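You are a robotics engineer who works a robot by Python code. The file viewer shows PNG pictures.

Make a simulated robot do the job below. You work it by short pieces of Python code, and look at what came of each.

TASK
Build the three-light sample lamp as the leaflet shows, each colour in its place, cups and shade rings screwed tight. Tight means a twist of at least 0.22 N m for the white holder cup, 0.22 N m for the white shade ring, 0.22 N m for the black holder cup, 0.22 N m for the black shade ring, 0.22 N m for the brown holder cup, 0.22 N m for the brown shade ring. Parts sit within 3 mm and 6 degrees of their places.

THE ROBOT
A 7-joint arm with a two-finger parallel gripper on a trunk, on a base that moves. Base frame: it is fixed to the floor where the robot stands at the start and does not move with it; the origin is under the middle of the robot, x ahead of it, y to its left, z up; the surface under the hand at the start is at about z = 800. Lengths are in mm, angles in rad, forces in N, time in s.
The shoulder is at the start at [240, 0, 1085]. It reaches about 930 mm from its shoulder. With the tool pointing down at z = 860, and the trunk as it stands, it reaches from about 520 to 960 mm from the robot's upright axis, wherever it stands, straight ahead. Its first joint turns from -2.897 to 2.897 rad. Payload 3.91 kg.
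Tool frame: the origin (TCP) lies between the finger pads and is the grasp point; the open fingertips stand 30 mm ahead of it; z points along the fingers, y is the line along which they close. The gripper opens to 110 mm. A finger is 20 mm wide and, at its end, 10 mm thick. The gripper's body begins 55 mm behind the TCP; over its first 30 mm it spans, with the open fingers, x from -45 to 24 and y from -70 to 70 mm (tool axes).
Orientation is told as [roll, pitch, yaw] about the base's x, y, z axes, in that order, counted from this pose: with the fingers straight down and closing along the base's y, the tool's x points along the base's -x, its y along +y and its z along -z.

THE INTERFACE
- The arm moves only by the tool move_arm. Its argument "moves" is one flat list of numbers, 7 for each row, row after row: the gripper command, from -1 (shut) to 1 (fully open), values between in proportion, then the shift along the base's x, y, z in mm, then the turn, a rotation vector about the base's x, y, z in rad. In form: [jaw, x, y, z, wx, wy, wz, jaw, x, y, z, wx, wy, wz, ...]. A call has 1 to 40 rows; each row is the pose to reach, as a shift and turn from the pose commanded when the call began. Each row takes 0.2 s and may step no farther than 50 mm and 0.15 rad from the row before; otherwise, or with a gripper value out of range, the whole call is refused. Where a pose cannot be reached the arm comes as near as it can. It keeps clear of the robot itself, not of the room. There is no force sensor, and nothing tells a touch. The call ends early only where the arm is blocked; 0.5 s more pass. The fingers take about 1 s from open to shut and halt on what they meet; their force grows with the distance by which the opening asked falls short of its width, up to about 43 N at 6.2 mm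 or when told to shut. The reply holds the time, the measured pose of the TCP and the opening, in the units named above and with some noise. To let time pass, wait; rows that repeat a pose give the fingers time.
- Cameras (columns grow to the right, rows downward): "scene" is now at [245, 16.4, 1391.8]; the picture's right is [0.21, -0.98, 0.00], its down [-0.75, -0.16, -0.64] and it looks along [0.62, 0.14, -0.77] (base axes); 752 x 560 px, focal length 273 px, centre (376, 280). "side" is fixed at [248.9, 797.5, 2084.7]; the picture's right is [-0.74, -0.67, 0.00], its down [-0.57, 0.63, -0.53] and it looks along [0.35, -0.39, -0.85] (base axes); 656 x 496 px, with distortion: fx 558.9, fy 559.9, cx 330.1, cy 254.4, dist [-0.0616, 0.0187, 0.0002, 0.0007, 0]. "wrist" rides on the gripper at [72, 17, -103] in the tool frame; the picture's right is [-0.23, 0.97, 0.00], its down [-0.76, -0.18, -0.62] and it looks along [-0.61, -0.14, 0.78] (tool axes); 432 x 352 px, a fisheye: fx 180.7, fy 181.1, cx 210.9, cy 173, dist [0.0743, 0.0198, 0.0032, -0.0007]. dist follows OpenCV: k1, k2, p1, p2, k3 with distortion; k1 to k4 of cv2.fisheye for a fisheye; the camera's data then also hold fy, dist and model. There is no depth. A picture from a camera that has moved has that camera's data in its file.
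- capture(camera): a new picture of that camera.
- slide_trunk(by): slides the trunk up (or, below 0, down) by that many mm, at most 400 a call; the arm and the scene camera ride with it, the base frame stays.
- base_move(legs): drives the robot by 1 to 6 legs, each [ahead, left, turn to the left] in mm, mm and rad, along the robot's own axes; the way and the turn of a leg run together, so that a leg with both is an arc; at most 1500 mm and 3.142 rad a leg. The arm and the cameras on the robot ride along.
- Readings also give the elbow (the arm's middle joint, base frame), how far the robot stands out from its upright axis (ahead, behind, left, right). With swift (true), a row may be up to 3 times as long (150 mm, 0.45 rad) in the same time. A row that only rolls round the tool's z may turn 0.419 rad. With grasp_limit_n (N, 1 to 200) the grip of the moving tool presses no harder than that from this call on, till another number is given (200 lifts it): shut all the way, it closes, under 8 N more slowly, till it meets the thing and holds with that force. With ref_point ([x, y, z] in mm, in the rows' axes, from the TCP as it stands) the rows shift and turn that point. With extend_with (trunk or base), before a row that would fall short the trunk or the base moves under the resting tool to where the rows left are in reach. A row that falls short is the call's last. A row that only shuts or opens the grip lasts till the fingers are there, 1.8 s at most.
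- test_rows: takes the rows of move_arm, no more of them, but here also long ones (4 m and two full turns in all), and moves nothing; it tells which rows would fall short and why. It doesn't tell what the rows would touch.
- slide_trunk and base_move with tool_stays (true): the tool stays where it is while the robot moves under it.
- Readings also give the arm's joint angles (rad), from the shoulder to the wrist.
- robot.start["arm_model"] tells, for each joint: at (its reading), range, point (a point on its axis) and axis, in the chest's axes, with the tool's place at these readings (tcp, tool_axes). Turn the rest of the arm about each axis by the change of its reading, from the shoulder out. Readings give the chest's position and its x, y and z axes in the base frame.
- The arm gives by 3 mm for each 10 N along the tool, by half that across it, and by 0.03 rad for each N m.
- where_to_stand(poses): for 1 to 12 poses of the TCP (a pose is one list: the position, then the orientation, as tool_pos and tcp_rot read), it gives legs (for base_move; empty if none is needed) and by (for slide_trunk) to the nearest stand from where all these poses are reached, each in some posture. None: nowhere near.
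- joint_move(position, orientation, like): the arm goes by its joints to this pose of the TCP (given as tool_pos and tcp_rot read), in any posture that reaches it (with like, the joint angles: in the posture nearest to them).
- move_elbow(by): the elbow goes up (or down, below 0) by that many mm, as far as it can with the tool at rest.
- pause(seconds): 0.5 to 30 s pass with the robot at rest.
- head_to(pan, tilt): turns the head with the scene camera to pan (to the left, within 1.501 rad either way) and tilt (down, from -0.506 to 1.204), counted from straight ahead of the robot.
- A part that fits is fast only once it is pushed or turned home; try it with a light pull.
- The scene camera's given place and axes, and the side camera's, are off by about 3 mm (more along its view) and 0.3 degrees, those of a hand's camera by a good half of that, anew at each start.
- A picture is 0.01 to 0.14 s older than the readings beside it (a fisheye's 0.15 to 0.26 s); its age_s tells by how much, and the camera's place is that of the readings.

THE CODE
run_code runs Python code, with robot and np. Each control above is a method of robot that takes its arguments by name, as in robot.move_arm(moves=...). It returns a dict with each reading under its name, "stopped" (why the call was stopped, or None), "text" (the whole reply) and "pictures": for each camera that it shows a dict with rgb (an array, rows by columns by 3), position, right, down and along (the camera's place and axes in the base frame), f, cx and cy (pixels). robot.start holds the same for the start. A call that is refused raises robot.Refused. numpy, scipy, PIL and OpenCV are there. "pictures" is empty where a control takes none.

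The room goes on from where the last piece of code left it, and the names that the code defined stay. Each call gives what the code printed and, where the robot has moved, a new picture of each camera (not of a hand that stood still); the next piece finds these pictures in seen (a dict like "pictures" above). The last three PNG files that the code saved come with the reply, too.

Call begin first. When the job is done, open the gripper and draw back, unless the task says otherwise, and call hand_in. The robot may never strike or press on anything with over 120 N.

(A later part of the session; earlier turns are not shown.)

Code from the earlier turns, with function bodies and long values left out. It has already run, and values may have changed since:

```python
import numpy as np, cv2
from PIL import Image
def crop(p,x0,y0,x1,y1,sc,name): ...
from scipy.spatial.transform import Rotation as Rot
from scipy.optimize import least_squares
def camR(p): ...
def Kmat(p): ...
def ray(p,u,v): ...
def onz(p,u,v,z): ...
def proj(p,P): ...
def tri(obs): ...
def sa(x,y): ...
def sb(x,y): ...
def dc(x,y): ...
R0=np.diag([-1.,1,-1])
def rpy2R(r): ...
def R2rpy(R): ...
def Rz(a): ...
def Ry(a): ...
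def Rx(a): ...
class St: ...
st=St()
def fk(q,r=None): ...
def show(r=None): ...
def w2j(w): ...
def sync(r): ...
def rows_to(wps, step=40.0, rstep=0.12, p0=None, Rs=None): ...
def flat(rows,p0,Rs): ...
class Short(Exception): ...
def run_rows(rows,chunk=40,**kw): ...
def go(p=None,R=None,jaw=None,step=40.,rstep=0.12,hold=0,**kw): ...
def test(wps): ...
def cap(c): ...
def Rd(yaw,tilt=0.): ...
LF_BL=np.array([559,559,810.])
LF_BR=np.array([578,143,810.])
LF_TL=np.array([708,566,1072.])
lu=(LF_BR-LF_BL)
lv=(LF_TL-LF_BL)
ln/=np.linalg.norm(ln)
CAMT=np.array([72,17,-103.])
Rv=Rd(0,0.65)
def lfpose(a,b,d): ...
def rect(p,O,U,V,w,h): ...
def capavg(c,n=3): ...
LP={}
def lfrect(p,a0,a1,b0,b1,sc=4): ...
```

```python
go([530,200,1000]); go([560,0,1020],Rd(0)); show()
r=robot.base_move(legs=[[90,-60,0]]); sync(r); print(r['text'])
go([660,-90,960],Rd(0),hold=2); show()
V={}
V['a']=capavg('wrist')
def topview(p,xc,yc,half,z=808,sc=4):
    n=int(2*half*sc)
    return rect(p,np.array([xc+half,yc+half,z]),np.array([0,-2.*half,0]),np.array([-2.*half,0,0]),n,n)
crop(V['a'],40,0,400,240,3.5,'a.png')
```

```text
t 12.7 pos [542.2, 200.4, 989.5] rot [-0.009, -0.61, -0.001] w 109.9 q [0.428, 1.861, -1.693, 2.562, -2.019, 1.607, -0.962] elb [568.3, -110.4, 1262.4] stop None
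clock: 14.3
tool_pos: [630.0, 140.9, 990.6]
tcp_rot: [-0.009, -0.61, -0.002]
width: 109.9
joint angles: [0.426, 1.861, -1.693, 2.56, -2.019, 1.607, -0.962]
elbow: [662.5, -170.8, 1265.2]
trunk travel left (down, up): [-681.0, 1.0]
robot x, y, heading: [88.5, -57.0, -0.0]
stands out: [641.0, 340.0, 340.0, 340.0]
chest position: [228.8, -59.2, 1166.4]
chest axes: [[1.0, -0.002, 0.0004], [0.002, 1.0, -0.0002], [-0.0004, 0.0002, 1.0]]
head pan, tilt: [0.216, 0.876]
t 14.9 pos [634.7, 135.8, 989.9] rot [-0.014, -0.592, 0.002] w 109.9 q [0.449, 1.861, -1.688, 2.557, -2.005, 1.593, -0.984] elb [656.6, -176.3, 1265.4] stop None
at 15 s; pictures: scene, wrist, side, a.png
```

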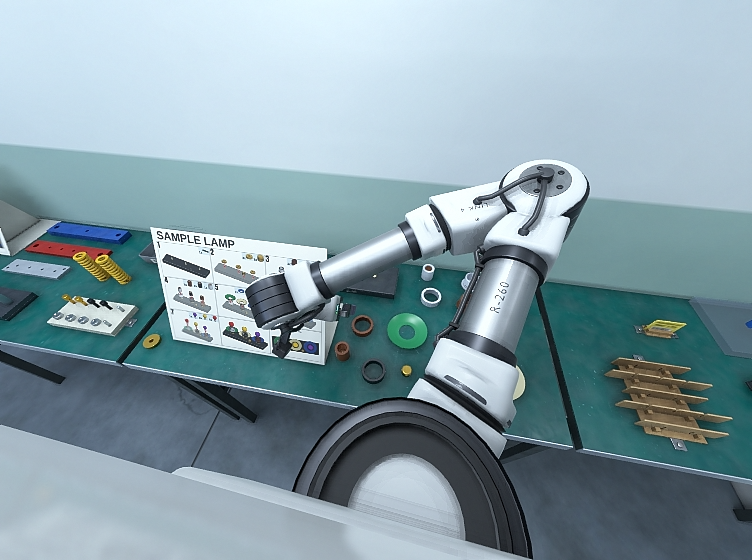

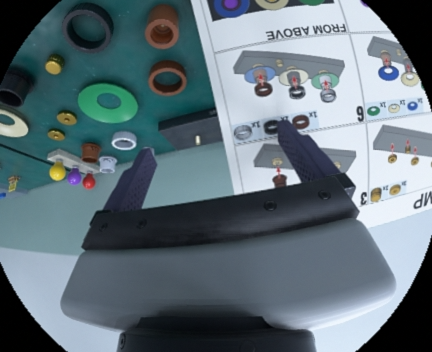

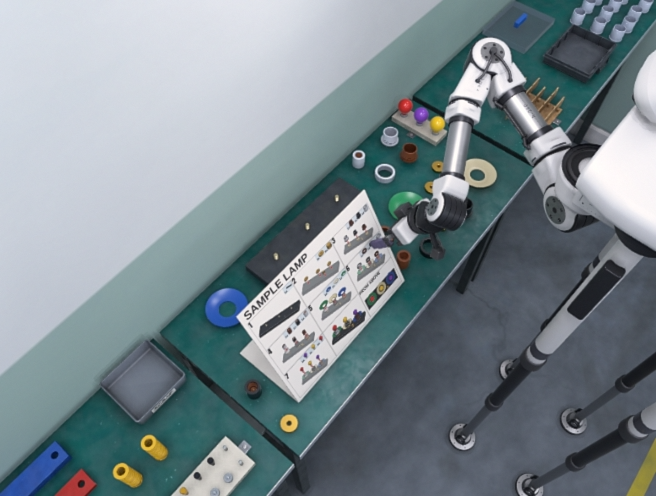

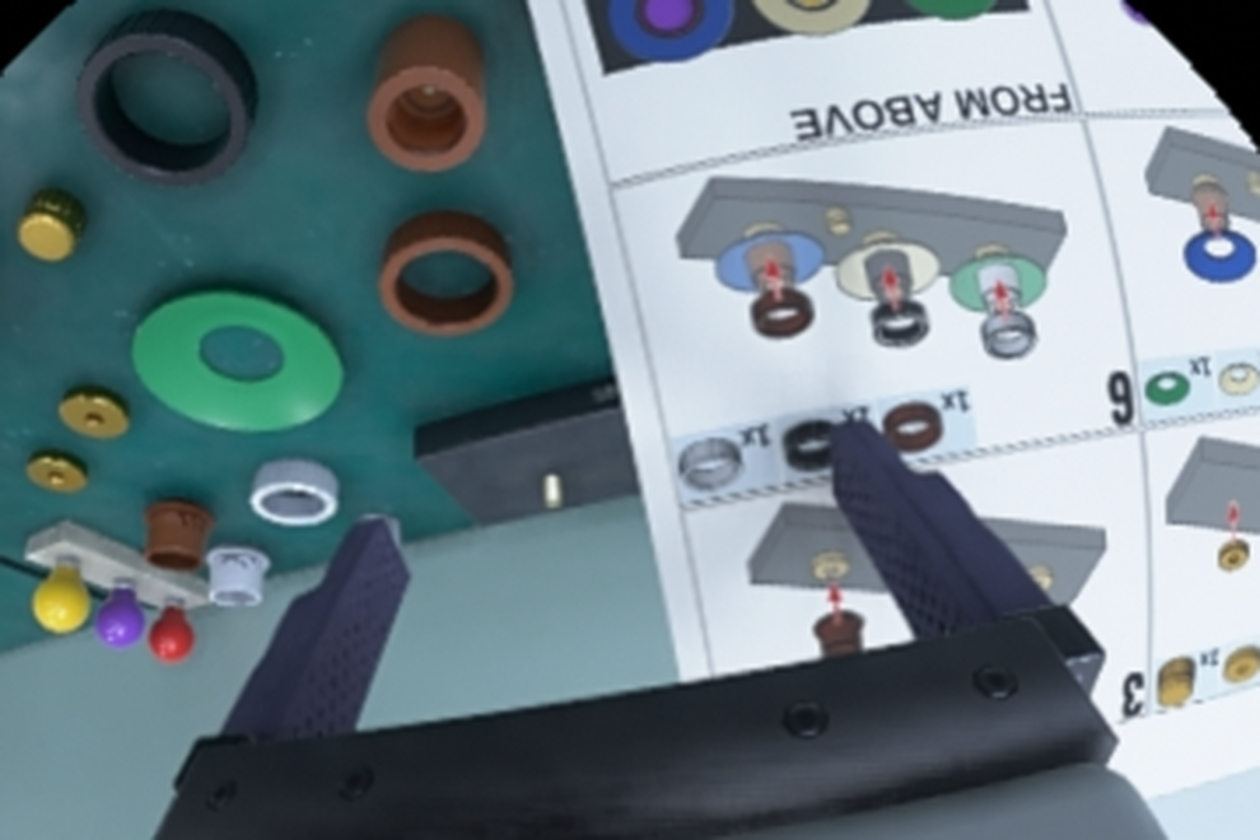

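```python
print(st.last['text']); print([k for k in st.last.keys()])
r=robot.base_move(legs=[[-90,0,0]]); sync(r); show()
def run_rows(rows,chunk=40,tol=12,**kw):
    for i in range(0,len(rows),chunk):
        ch=rows[i:i+chunk]
        r=robot.move_arm(moves=flat(ch,st.p,st.R),**kw)
        st.last=r; st.p,st.R,st.jaw=ch[-1][0].copy(),ch[-1][1].copy(),ch[-1][2]
        ep=np.linalg.norm(np.array(r['tool_pos'])-st.p); er=np.linalg.norm(Rot.from_matrix(rpy2R(r['tcp_rot'])@st.R.T).as_rotvec())
        if r['stopped'] or ep>tol or er>0.06 or 'short' in r['text']:
            print(r['text']); sync(r); raise Short(str(r['stopped'])+' ep %.1f er %.3f'%(ep,er))
    return r
print(test([(np.array([590,100,1000]),Rd(0,.2),1),(np.array([640,-60,970]),Rd(0),1)]))
```

```text
clock: 14.9
tool_pos: [634.7, 135.8, 989.9]
tcp_rot: [-0.014, -0.592, 0.002]
width: 109.9
joint angles: [0.449, 1.861, -1.688, 2.557, -2.005, 1.593, -0.984]
elbow: [656.6, -176.3, 1265.4]
out of reach, approached as far as the arm can: row 1 (row 1: joint 4 at its end (1 is at the shoulder); short by 35.0 mm and 0.087 rad)
joints allow a turn about the tool's z of: [4.189, -2.094]
trunk travel left (down, up): [-681.0, 1.0]
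robot x, y, heading: [88.8, -57.2, -0.0]
stands out: [639.0, 340.0, 340.0, 340.0]
chest position: [230.0, -58.4, 1166.4]
chest axes: [[1.0, -0.002, -0.0001], [0.002, 1.0, -0.0001], [0.0001, 0.0001, 1.0]]
head pan, tilt: [0.216, 0.876]
['stopped', 'text', 'clock', 'tool_pos', 'tcp_rot', 'width', 'joint angles', 'elbow', 'out of reach, approached as far as the arm can', "joints allow a turn about the tool's z of", 'trunk travel left (down, up)', 'robot x, y, heading', 'stands out', 'chest position', 'chest axes', 'head pan, tilt', 'pictures']
t 16.3 pos [543.8, 135.1, 990.1] rot [-0.013, -0.593, -0.001] w 109.9 q [0.447, 1.861, -1.688, 2.557, -2.005, 1.593, -0.984] elb [566.8, -178.2, 1266.6] stop None
every row is in reach
at 16 s; pictures: scene, wrist, side
```

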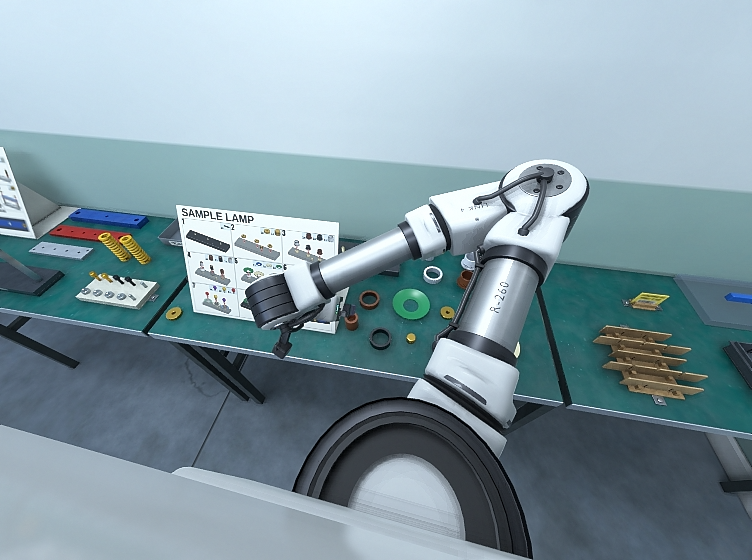

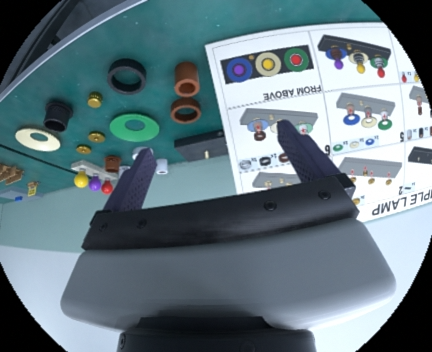

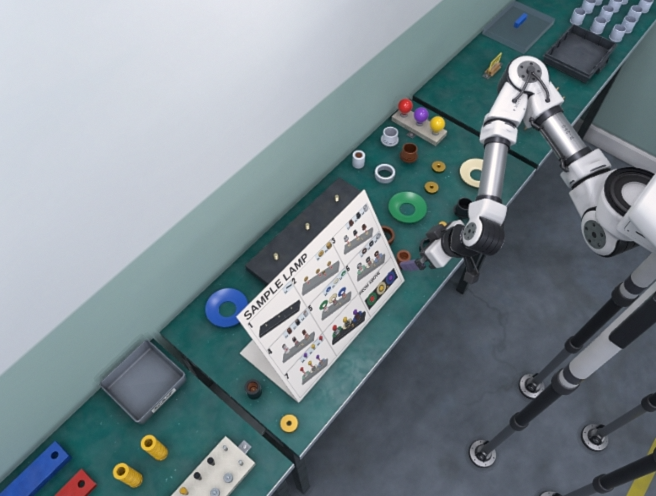

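```python
go([590,100,1000],Rd(0,.2)); go([640,-60,970],Rd(0),hold=2); show()
V['a']=capavg('wrist')
crop(V['a'],40,0,400,240,3.5,'a.png')
go([760,-160,950],Rd(0),hold=2); show()
V['b']=capavg('wrist')
crop(V['b'],40,0,400,240,3.5,'b.png')
```

```text
t 19.2 pos [639.9, -59.5, 968.0] rot [0.0, 0.001, 0.0] w 109.9 q [1.077, 1.707, -1.614, 2.164, -1.484, 1.459, -2.066] elb [439.0, -357.4, 1211.7] stop None
t 20.5 pos [759.5, -160.7, 949.6] rot [0.0, 0.001, 0.002] w 109.9 q [1.025, 1.655, -1.672, 1.689, -1.499, 1.461, -2.491] elb [453.4, -348.0, 1189.6] stop None
at 20 s; pictures: scene, wrist, side, a.png, b.png
```

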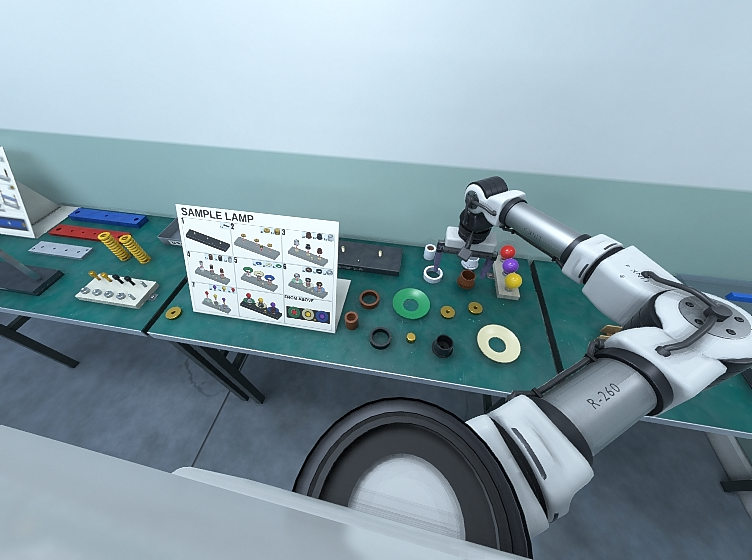

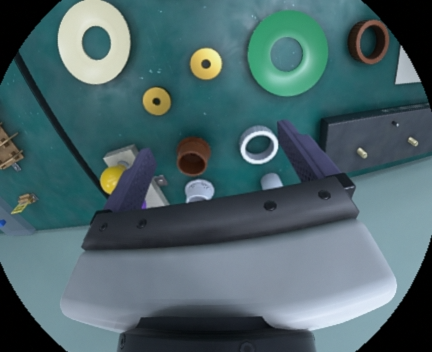

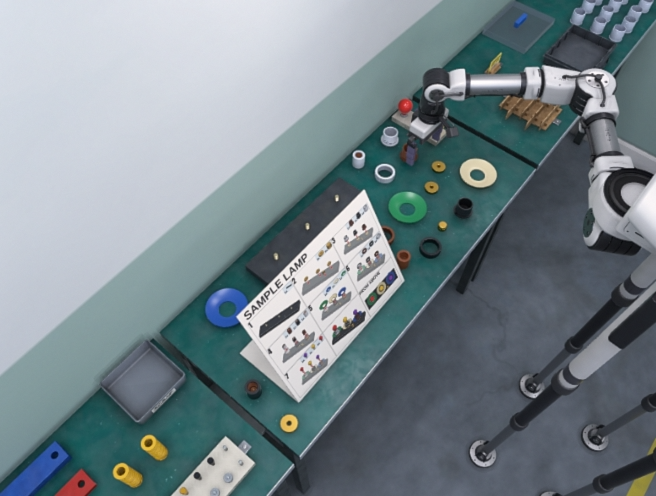

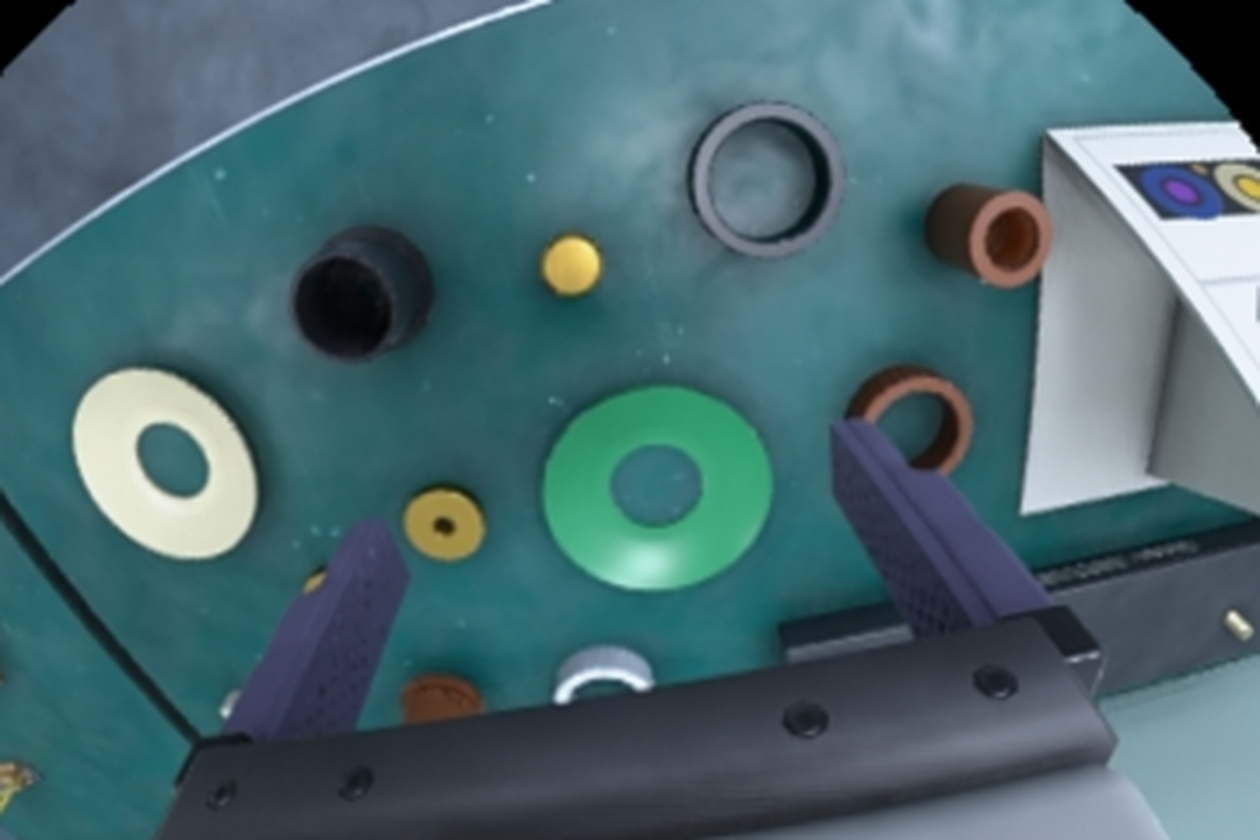

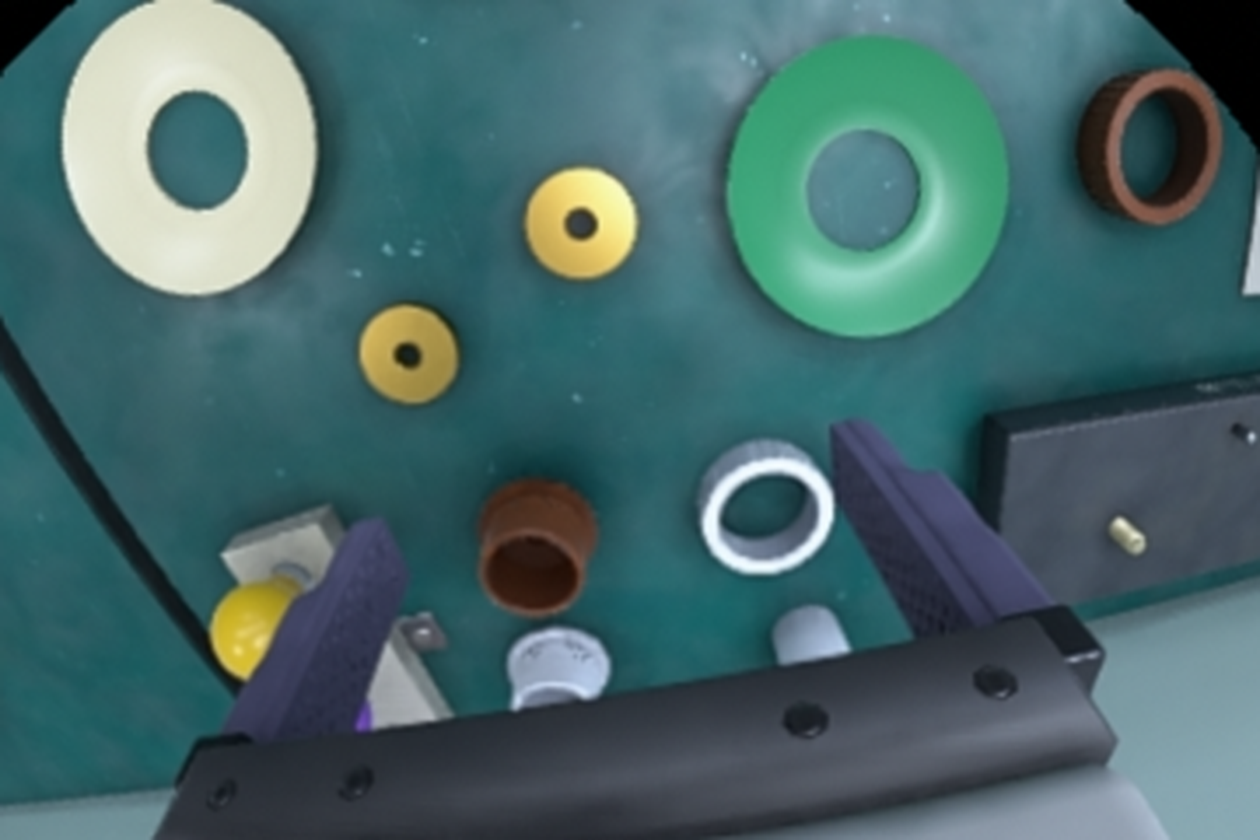

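```python
def curyaw():
    return R2rpy(st.R)[2]
def spin(da,dz=0.,rstep=0.35,jaw=None,hold=0,**kw):
    # roll about the vertical through the TCP
    jaw=st.jaw if jaw is None else jaw
    nseg=int(np.ceil(abs(da)/2.8))
    for k in range(nseg):
        a=da/nseg;z=dz/nseg; n=int(np.ceil(abs(a)/rstep))
        rows=[(st.p+np.array([0,0,z*i/n]),Rz(a*i/n)@st.R,jaw) for i in range(1,n+1)]
        if k==nseg-1: rows+=[rows[-1]]*hold
        r=run_rows(rows,**kw)
    return r
def look(n=3,wait=0.5):
    if wait: st.last=robot.pause(seconds=wait)
    rs=[robot.capture(camera='wrist') for _ in range(n)]
    ps=[r['pictures']['wrist'] for r in rs]
    p=dict(ps[-1]); p['rgb']=np.clip(np.mean([x['rgb'].astype(float) for x in ps],0)+.5,0,255).astype(np.uint8)
    for k in('position','right','down','along'): p[k]=np.mean([x[k] for x in ps],0)
    p['all']=[(x['position'],x['along']) for x in ps]; p['keys']=list(rs[-1].keys())
    p['cmd']=(st.p.copy(),st.R.copy()); p['w']=st.last['width']; p['q']=st.last['joint angles']
    p['tp']=np.array(st.last['tool_pos']); p['tR']=rpy2R(st.last['tcp_rot'])
    return p
go([700,-130,910]); CAL=[]
p=look(5); print(p['all'],p['keys']); CAL.append(p)
for k in range(4):
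    spin(-1.15); CAL.append(look()); show()
go([700,-130,970]); CAL.append(look())
for k in range(4):
    spin(1.15); CAL.append(look()); show()
Image.fromarray(np.vstack([np.hstack([c['rgb'] for c in CAL[i:i+3]]) for i in(0,3,6)])).save('a.png')
```

```text
[(array([ 628.1, -113.3, 1010.8]), array([ 0.608, -0.141, -0.781])), (array([ 628.1, -113.3, 1010.8]), array([ 0.608, -0.141, -0.781])), (array([ 628.1, -113.3, 1010.8]), array([ 0.608, -0.141, -0.781])), (array([ 628.1, -113.3, 1010.8]), array([ 0.608, -0.141, -0.781])), (array([ 628.1, -113.3, 1010.8]), array([ 0.608, -0.141, -0.781]))] ['stopped', 'text', 'taken', 'pictures']
t 24.2 pos [701.4, -128.0, 908.9] rot [-0.002, 0.0, -1.152] w 109.9 q [1.094, 1.623, -1.731, 1.923, -1.578, 1.403, -1.168] elb [434.7, -363.0, 1174.5] stop None
t 25.9 pos [701.5, -128.4, 909.4] rot [-0.001, -0.001, -2.298] w 109.9 q [1.094, 1.623, -1.726, 1.922, -1.571, 1.41, -0.026] elb [436.2, -366.5, 1172.7] stop None
t 27.6 pos [702.5, -129.4, 909.5] rot [-0.005, -0.001, 2.835] w 109.9 q [1.098, 1.627, -1.723, 1.923, -1.567, 1.407, 1.121] elb [434.7, -364.2, 1171.7] stop None
t 29.2 pos [700.4, -130.0, 908.4] rot [-0.004, -0.002, 1.683] w 109.9 q [1.1, 1.641, -1.731, 1.93, -1.564, 1.391, 2.279] elb [433.9, -367.7, 1178.5] stop None
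t 32.2 pos [700.3, -128.9, 968.7] rot [-0.001, -0.002, 2.834] w 109.9 q [1.114, 1.665, -1.593, 1.932, -1.487, 1.515, 1.119] elb [431.2, -367.7, 1192.3] stop None
t 33.9 pos [701.6, -129.3, 968.5] rot [-0.003, 0.0, -2.3] w 109.9 q [1.11, 1.648, -1.581, 1.93, -1.501, 1.536, -0.028] elb [433.6, -365.5, 1187.8] stop None
t 35.7 pos [701.4, -129.4, 968.6] rot [-0.001, -0.005, -1.148] w 109.9 q [1.112, 1.632, -1.559, 1.932, -1.511, 1.562, -1.176] elb [429.0, -368.4, 1176.8] stop None
t 37.4 pos [701.1, -128.2, 969.3] rot [0.001, -0.003, -0.003] w 109.9 q [1.114, 1.618, -1.55, 1.934, -1.52, 1.569, -2.321] elb [427.5, -370.6, 1176.2] stop None
at 37 s; pictures: scene, wrist, side, a.png
```

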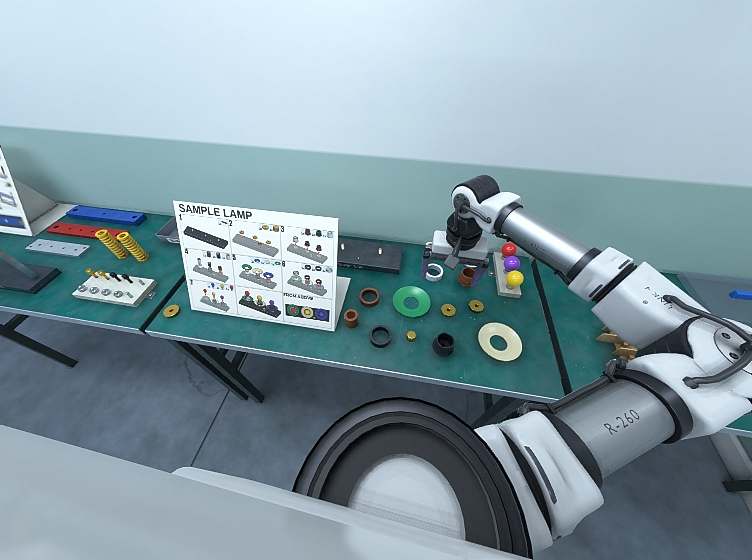

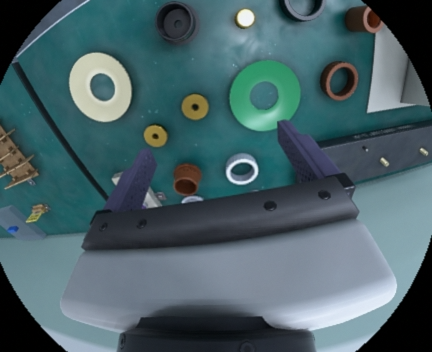

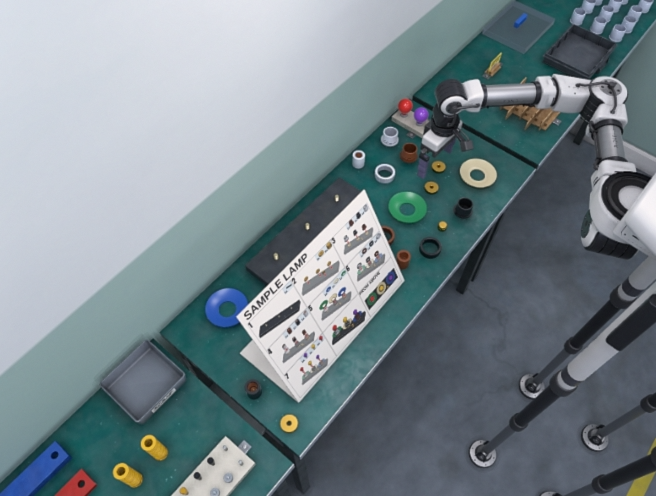

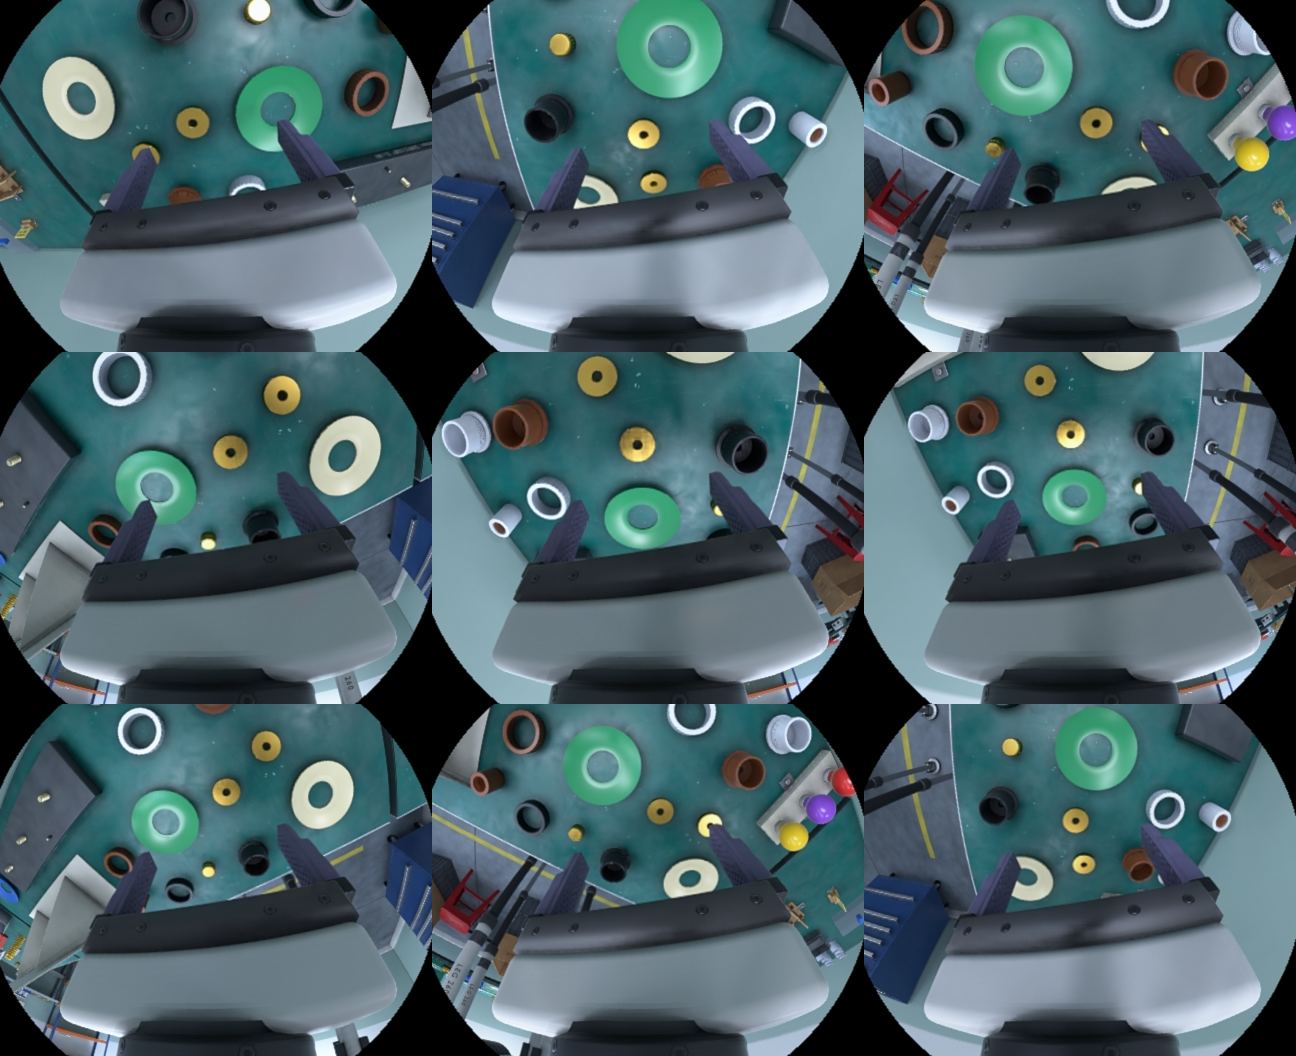

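```python
for c in CAL:
    print(c['tR'].T@(c['position']-c['tp']), c['tR'].T@c['along'], c['tR'].T@c['right'], c['tp']-c['cmd'][0])
a=cap('wrist');b=cap('wrist');print('noise',np.std(a['rgb'].astype(float)-b['rgb']))
from scipy.ndimage import map_coordinates, gaussian_filter, gaussian_filter1d
# static mask of gripper body + fisheye border; fingers by geometry
def mk_mask(p):
    m=np.ones((352,432),np.uint8)
    yy,xx=np.mgrid[:352,:432]; m[np.hypot(xx-211,yy-173)>215]=0
    cv2.fillPoly(m,[np.array([[78,245],[92,208],[200,197],[270,185],[345,169],[360,185],[364,215],[402,280],[402,351],[55,351],[55,300]])],0)
    w=p.get('w',110)/2
    nom=dict(p); nom.update(position=CAMT,right=CR[0],down=CR[1],along=CR[2])
    for sg in(-1,1):
        for (z0,z1,t0,t1) in((-56,5,22,17),(5,31,14,11)):
            P=np.array([[x,sg*(w+d),z] for x in(-11,11) for z,t in((z0,t0),(z1,t1)) for d in(-1,t)])
            cv2.fillConvexPoly(m,cv2.convexHull(np.round(proj(nom,P)).astype(np.int32)),0)
    return cv2.erode(m,np.ones((3,3),np.uint8))
CR=np.mean([camR(c)@c['tR'] for c in CAL],0); u_,_,v_=np.linalg.svd(CR); CR=u_@v_
CAMT=np.mean([c['tR'].T@(c['position']-c['tp']) for c in CAL],0); print(CR,CAMT)
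m=mk_mask(CAL[0]); im=CAL[0]['rgb'].copy(); im[m==0]=im[m==0]//2+np.array([100,0,0],np.uint8)
Image.fromarray(im).resize((1296,1056),Image.LANCZOS).save('a.png')
```

```text
[  72.197   17.    -102.772] [-0.608 -0.141  0.782] [-0.228  0.974 -0.001] [ 0.4 -0.3 -1.9]
[  73.075   16.122 -103.132] [-0.608 -0.141  0.781] [-0.227  0.974 -0.001] [ 1.4  2.  -1.1]
[  71.442   16.814 -103.388] [-0.608 -0.142  0.781] [-0.226  0.974  0.001] [ 1.5  1.6 -0.6]
[  71.709   16.923 -103.358] [-0.609 -0.14   0.781] [-0.227  0.974 -0.003] [ 2.5  0.6 -0.5]
[  71.368   18.117 -103.516] [-0.607 -0.141  0.782] [-0.225  0.974  0.001] [ 0.4  0.  -1.6]
[  72.629   17.657 -102.917] [-0.607 -0.14   0.782] [-0.226  0.974 -0.001] [ 0.9  1.1 -0.3]
[  72.133   16.891 -103.961] [-0.606 -0.142  0.783] [-0.227  0.974  0.002] [ 0.3  1.1 -1.3]
[  72.532   15.879 -103.848] [-0.609 -0.14   0.781] [-0.226  0.974 -0.001] [ 1.6  0.7 -1.5]
[  72.783   14.893 -103.78 ] [-0.605 -0.14   0.784] [-0.227  0.974 -0.002] [ 1.4  0.6 -1.4]
[  73.244   16.782 -102.303] [-0.607 -0.14   0.783] [-0.226  0.974 -0.001] [ 1.1  1.8 -0.7]
noise 2.627092168655408
[[-0.226  0.974 -0.001]
 [-0.762 -0.177 -0.623]
 [-0.607 -0.141  0.782]] [  72.311   16.708 -103.298]
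at 37 s; pictures: a.png
```

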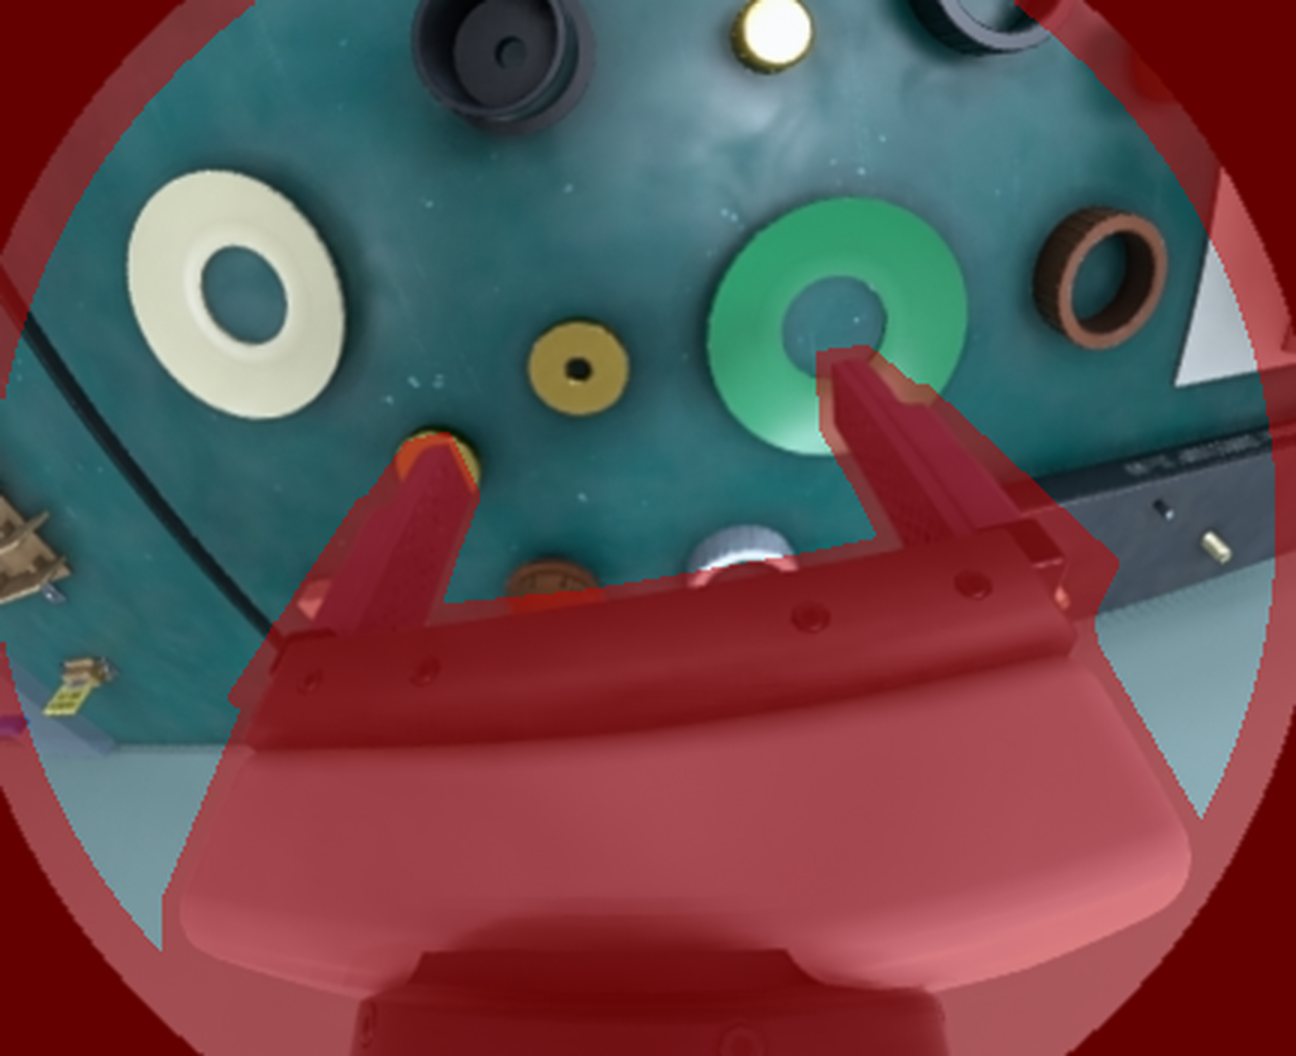

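```python
MOUNT=np.zeros(6)
def corr(p,m=None):
    m=MOUNT if m is None else m
    if p.get('model')!='fisheye' or p.get('_c'): return p
    R=camR(p); u_,_,v_=np.linalg.svd(R); R=u_@v_
    q=dict(p); q['position']=p['position']+R.T@m[:3]; R2=Rot.from_rotvec(m[3:]*1e-3).as_matrix()@R
    q['right'],q['down'],q['along']=R2; q['_c']=True
    return q
def prep(p):
    if 'fl' not in p:
        p['fl']=gaussian_filter(p['rgb'].astype(float),(0.5,0.5,0))
        p['mask']=mk_mask(p) if p.get('model')=='fisheye' else np.ones(p['rgb'].shape[:2],np.uint8)
    return p
def circ(c,r,th): return np.stack([c[0]+r*np.cos(th),c[1]+r*np.sin(th),c[2]+0*th],-1)
def edges_at(p,uv,n,rng=2.5,thr=6,usemask=True):
    prep(p); t=np.arange(-rng-.5,rng+.51,.25)
    S=uv[:,None,:]+t[None,:,None]*n[:,None,:]
    H,W=p['mask'].shape
    ok=(S[...,0].min(1)>1)&(S[...,0].max(1)<W-2)&(S[...,1].min(1)>1)&(S[...,1].max(1)<H-2)
    if usemask: ok&=map_coordinates(p['mask'],[S[...,1],S[...,0]],order=0,mode='constant').min(1)>0
    I=np.stack([map_coordinates(p['fl'][...,k],[S[...,1],S[...,0]],order=1,mode='nearest') for k in range(3)],-1)
    G=np.linalg.norm(gaussian_filter1d(I,2.0,axis=1,order=1,mode='nearest'),axis=-1)*4
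    Gw=G*np.exp(-.5*(t/(rng*1.0))**2)
    k=Gw[:,2:-2].argmax(1)+2; i=np.arange(len(k))
    for _ in range(4):
        k=np.clip(k+(G[i,k+1]>G[i,k]).astype(int)-((G[i,k-1]>G[i,k])&(G[i,k+1]<=G[i,k])).astype(int),1,len(t)-2)
    a,b,c=G[i,k-1],G[i,k],G[i,k+1]
    ok&=(b>thr)&(b>=a)&(b>=c)&(k>1)&(k<len(t)-2)
    d=t[k]+.25*.5*(a-c)/np.minimum(a-2*b+c,-1e-9)
    return ok,uv+d[:,None]*n,b
def cedges(p,c,r,rng=2.5,N=48,thr=6,m=None,arc=None,usemask=True):
    th=np.arange(N)*2*np.pi/N; q=corr(p,m)
    if arc is not None:
        a0=np.arctan2(q['position'][1]-c[1],q['position'][0]-c[0])
        th=a0+np.linspace(arc[0],arc[1],N)
    uv=proj(q,circ(c,r,th)); tg=proj(q,circ(c,r,th+1e-3))-uv; tg/=np.linalg.norm(tg,axis=1)[:,None]; n=np.stack([tg[:,1],-tg[:,0]],1)
    ok,e,g=edges_at(p,uv,n,rng,thr,usemask)
    return th[ok],e[ok],n[ok]
def draw(p,circles,box=None,sc=4,pts=None):
    im=p['rgb']; H,W=im.shape[:2]; q=corr(p)
    if box is None:
        uv=np.vstack([proj(q,circ(c[:3],c[3],np.linspace(0,6.28,30))) for c in circles]); lo=uv.min(0)-12;hi=uv.max(0)+12
        box=(max(0,int(lo[0])),max(0,int(lo[1])),min(W,int(hi[0])),min(H,int(hi[1])))
    x0,y0,x1,y1=box
    o=np.array(Image.fromarray(im[y0:y1,x0:x1]).resize((int((x1-x0)*sc),int((y1-y0)*sc)),Image.BICUBIC))
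    for c in circles:
        uv=(proj(q,circ(c[:3],c[3],np.arange(40)*np.pi/20))-[x0,y0]+.5)*sc-.5
        for u,v in uv:
            if abs(u)<5e3 and abs(v)<5e3: cv2.circle(o,(int(round(u)),int(round(v))),1,(255,0,255),-1)
    for P in (pts if pts is not None else []):
        u,v=(proj(q,P)-[x0,y0]+.5)*sc-.5; cv2.drawMarker(o,(int(u),int(v)),(255,0,0),cv2.MARKER_CROSS,9,1)
    return o
def bundle(views,C,m0,fitm=True,rngs=(4,3,2,1.5,1.5),fs=0.3):
    names=list(C); x=np.r_[m0,np.concatenate([C[n] for n in names])].astype(float)
    for rng in rngs:
        E=[(vi,ci,*cedges(p,x[6+4*ci:9+4*ci],x[9+4*ci],rng,m=x[:6])) for vi,p in enumerate(views) for ci in range(len(names))]
        E=[e for e in E if len(e[2])>8]; x0=x.copy()
        def res(x):
            qs=[corr(p,x[:6] if fitm else m0) for p in views]
            out=[((proj(qs[vi],circ(x[6+4*ci:9+4*ci],x[9+4*ci],th))-e)*n).sum(1) for vi,ci,th,e,n in E]
            return np.concatenate(out+[(x-x0)*0.01])
        sol=least_squares(res,x,loss='cauchy',f_scale=fs if rng<2.5 else 1.); x=sol.x
    print('n',len(sol.fun),'med',np.median(np.abs(sol.fun)))
    return x[:6],{n:x[6+4*i:10+4*i] for i,n in enumerate(names)},E,sol
g=lambda x,y,z:onz(V['b'],40+x/3.5-.5,y/3.5-.5,z)
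print(g(190,148,822),g(198,150,808),g(868,186,822),g(581,223,815),g(409,354,815),g(767,514,826),g(1163,146,826))
C=dict(green=[*g(868,186,822),53],greenh=[*g(863,189,809),22.5],cream=[*g(190,148,822),53],creamh=[*g(198,150,809),22.5],ros1=[*g(581,223,815),19],ros2=[*g(409,354,815),19],wring=[*g(767,514,826),28],wringi=[*g(767,514,826),21])
Image.fromarray(draw(V['b'],C.values(),(40,0,400,200),3.5)).save('a.png')
Image.fromarray(draw(CAL[3],C.values(),(40,0,400,200),3.5)).save('b.png')
```

```text
[ 633.601 -278.345  822.   ] [ 632.505 -283.676  808.   ] [707.049 -55.441 822.   ] [ 703.013 -154.773  815.   ] [ 732.552 -230.123  815.   ] [ 828.511 -105.292  826.   ] [698.516  63.937 826.   ]
at 37 s; pictures: a.png, b.png
```

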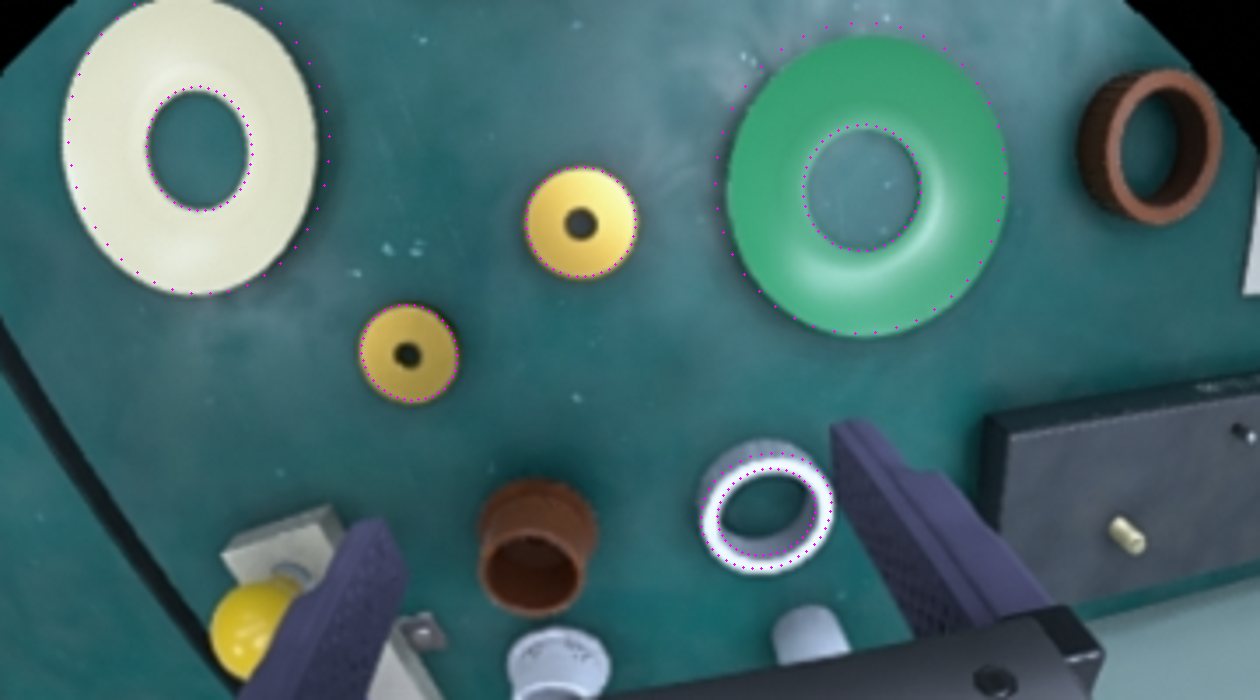

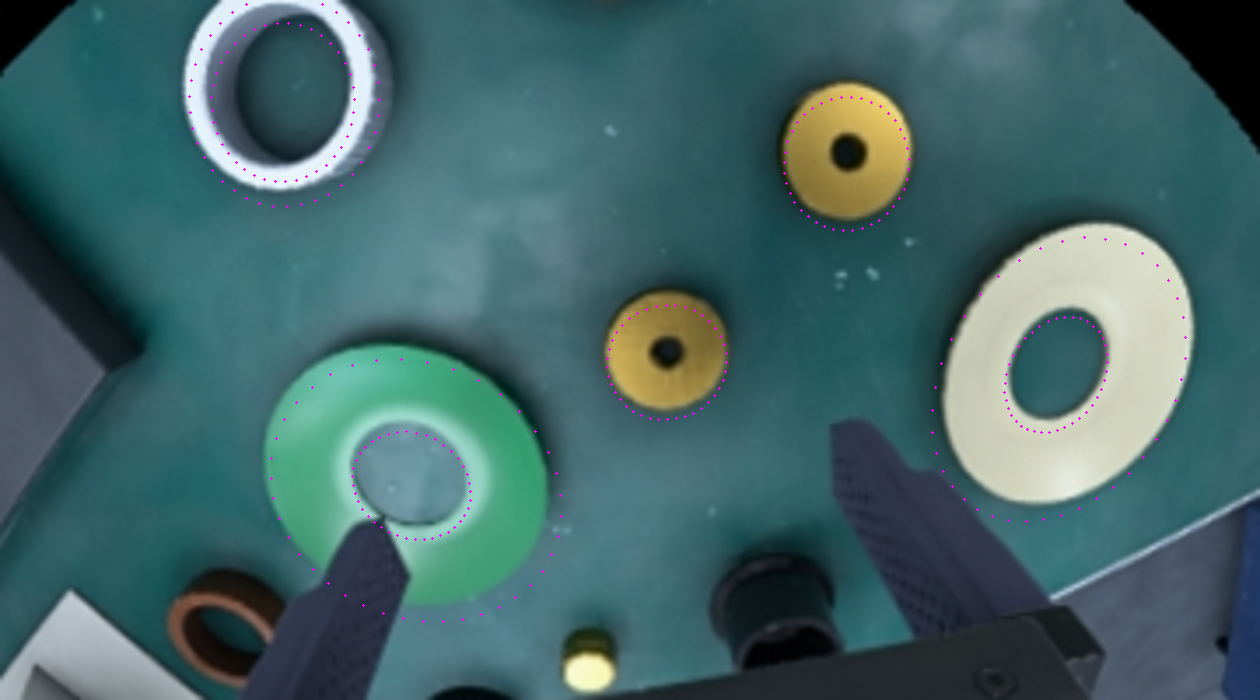

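```python
C['green']=[710,-52,822,51.5];C['cream']=[634,-283,822,51.5]
for k in C: C[k][0]+=1.5
views=CAL+[V['a'],V['b']]
m,C2,E,sol=bundle(views,C,np.zeros(6),rngs=(6,5,4,3,2,1.5,1.5,1.5))
print(m)
for k,v in C2.items(): print(k,v)
i=0;per={}
for vi,ci,th,e,n in E:
    per.setdefault(vi,[]).append(sol.fun[i:i+len(th)]);i+=len(th)
print({k:round(float(np.median(np.abs(np.concatenate(v)))),2) for k,v in per.items()})
J=sol.jac; print(np.sqrt(np.diag(np.linalg.inv(J.T@J)))[:10]*0.2)
MOUNT=m
Image.fromarray(draw(V['b'],C2.values(),(40,0,400,200),3.5)).save('a.png')
Image.fromarray(draw(CAL[3],C2.values(),(40,0,400,200),3.5)).save('b.png')
```

```text
n 3630 med 0.26178130320359816
[ -2.319  33.593 -43.687   5.117  -5.782   2.667]
green [711.192 -50.414 867.905  53.417]
greenh [711.06  -50.55  858.401  22.542]
cream [ 633.549 -288.185  867.568   54.048]
creamh [ 633.368 -288.563  856.511   22.114]
ros1 [ 704.961 -155.391  863.893   19.633]
ros2 [ 735.737 -232.401  863.687   19.69 ]
wring [ 835.986 -102.9    873.792   29.019]
wringi [ 835.929 -102.975  873.52    22.2  ]
{0: 0.56, 1: 0.32, 2: 0.15, 3: 0.26, 4: 0.38, 5: 0.13, 6: 0.26, 7: 0.12, 8: 0.28, 9: 0.26, 10: 0.3, 11: 0.57}
[0.089 3.225 4.028 0.262 0.524 0.633 0.067 0.057 5.14  0.038]
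at 37 s; pictures: a.png, b.png
```

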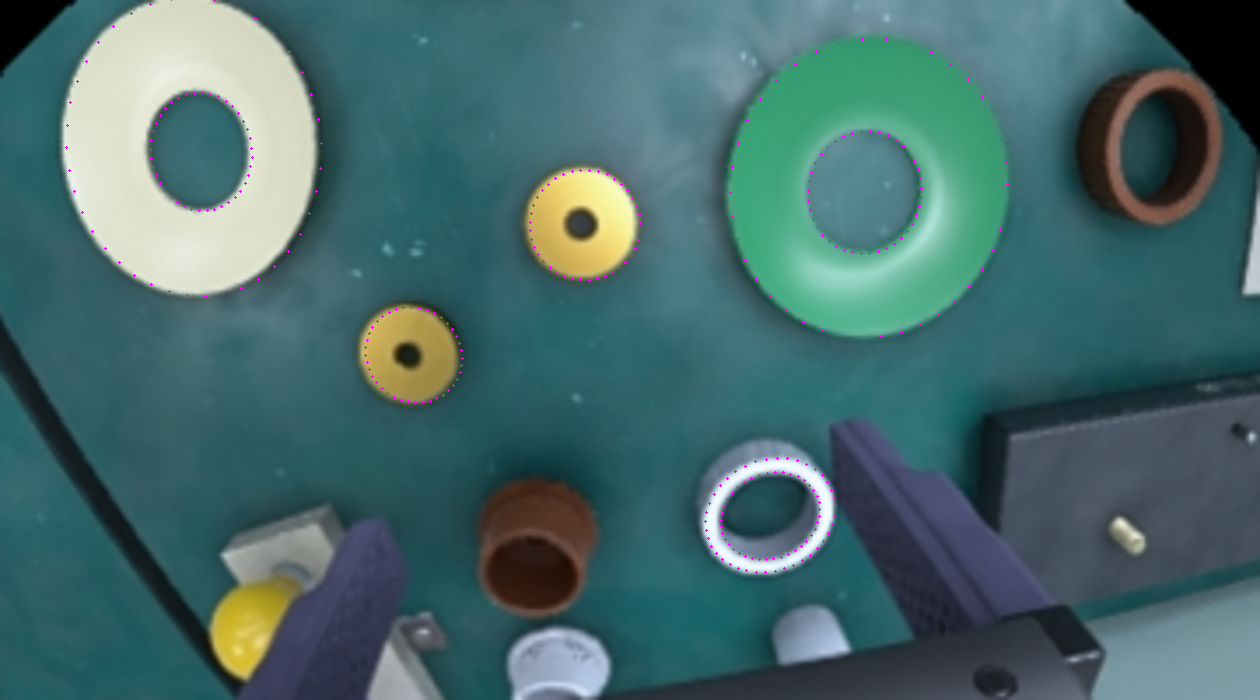

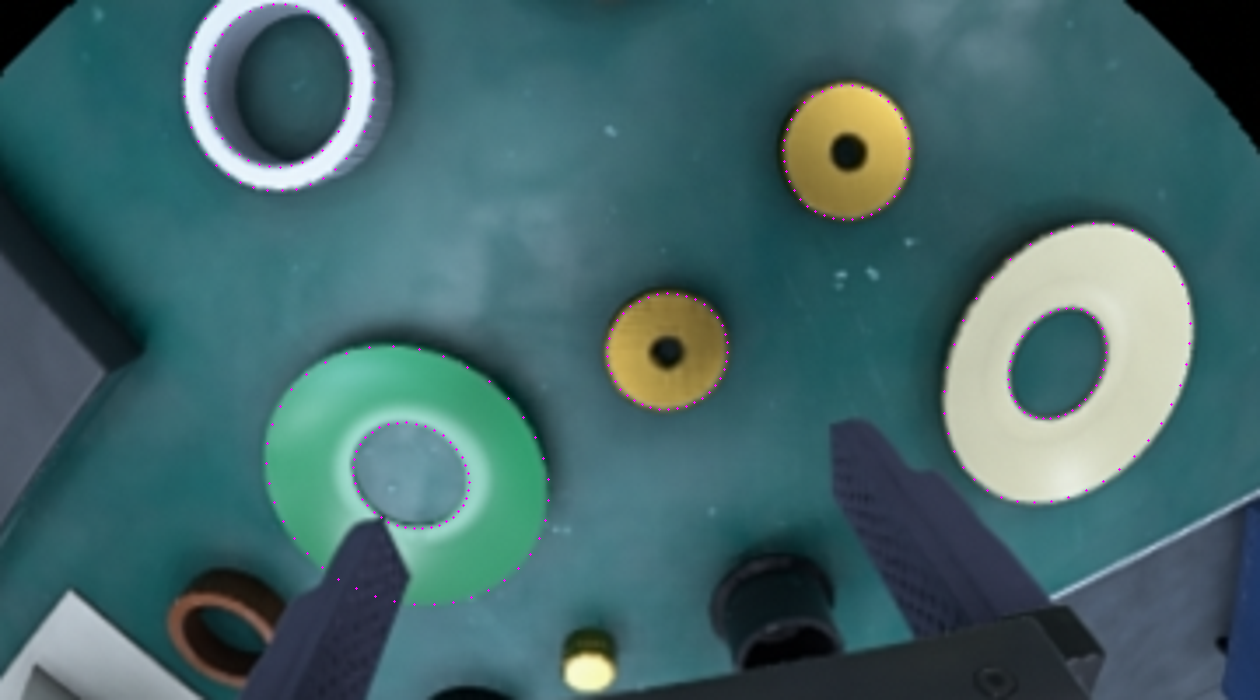

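```python
def fit1(p,c,free=(0,1),rngs=(3,2,1.5),**kw):
    ps=p if isinstance(p,list) else [p]
    x=np.array(c,float); free=list(free)
    for rng in rngs:
        E=[(corr(q),*cedges(q,x[:3],x[3],rng,**kw)) for q in ps]
        def res(y):
            z=x.copy();z[free]=y
            return np.concatenate([((proj(q,circ(z[:3],z[3],th))-e)*n).sum(1) for q,th,e,n in E]+[(y-x[free])*.01])
        sol=least_squares(res,x[free],loss='cauchy',f_scale=.3 if rng<2.5 else 1); x[free]=sol.x
    fit1.info=(len(sol.fun)-len(free),round(float(np.median(np.abs(sol.fun))),2))
    return x
MOUNT=np.zeros(6)
for i in range(8):
    r=robot.pause(seconds=0.5); p=cap('wrist')
    pp=dict(p); 
    if i==0: p0=p
    for k in('position','right','down','along'): pp[k]=p0[k]
    print(r['tool_pos'],r['tcp_rot'],r['joint angles'][:4],r['chest position'],p['position'],np.round(p['along']*1000,1),fit1(pp,[704,-155,815,19.5],(0,1,3)))
```

```text
[701.1, -128.2, 969.3] [0.001, -0.003, -0.003] [1.114, 1.618, -1.55, 1.934] [139.6, -59.8, 1153.7] [ 627.6 -111.3 1071.4] [ 608.4 -141.4 -780.9] [ 702.867 -152.54   815.      19.307]
[701.1, -128.2, 969.3] [0.001, -0.003, -0.003] [1.114, 1.618, -1.55, 1.934] [139.6, -59.8, 1153.7] [ 627.6 -111.3 1071.4] [ 608.4 -141.4 -780.9] [ 702.917 -152.59   815.      19.276]
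[701.1, -128.2, 969.3] [0.001, -0.003, -0.003] [1.114, 1.618, -1.55, 1.934] [139.6, -59.8, 1153.7] [ 627.6 -111.3 1071.4] [ 608.4 -141.4 -780.9] [ 702.99  -152.595  815.      19.27 ]
[701.1, -128.2, 969.3] [0.001, -0.003, -0.003] [1.114, 1.618, -1.55, 1.934] [139.6, -59.8, 1153.7] [ 627.6 -111.3 1071.4] [ 608.4 -141.4 -780.9] [ 702.956 -152.593  815.      19.265]
[701.1, -128.2, 969.3] [0.001, -0.003, -0.003] [1.114, 1.618, -1.55, 1.934] [139.6, -59.8, 1153.7] [ 627.6 -111.3 1071.4] [ 608.4 -141.4 -780.9] [ 702.961 -152.598  815.      19.262]
[701.1, -128.2, 969.3] [0.001, -0.003, -0.003] [1.114, 1.618, -1.55, 1.934] [139.6, -59.8, 1153.7] [ 627.6 -111.3 1071.4] [ 608.4 -141.4 -780.9] [ 702.968 -152.605  815.      19.276]
[701.1, -128.2, 969.3] [0.001, -0.003, -0.003] [1.114, 1.618, -1.55, 1.934] [139.6, -59.8, 1153.7] [ 627.6 -111.3 1071.4] [ 608.4 -141.4 -780.9] [ 702.961 -152.602  815.      19.273]
[701.1, -128.2, 969.3] [0.001, -0.003, -0.003] [1.114, 1.618, -1.55, 1.934] [139.6, -59.8, 1153.7] [ 627.6 -111.3 1071.4] [ 608.4 -141.4 -780.9] [ 702.955 -152.605  815.      19.266]
at 41 s; pictures: scene, wrist, side
```

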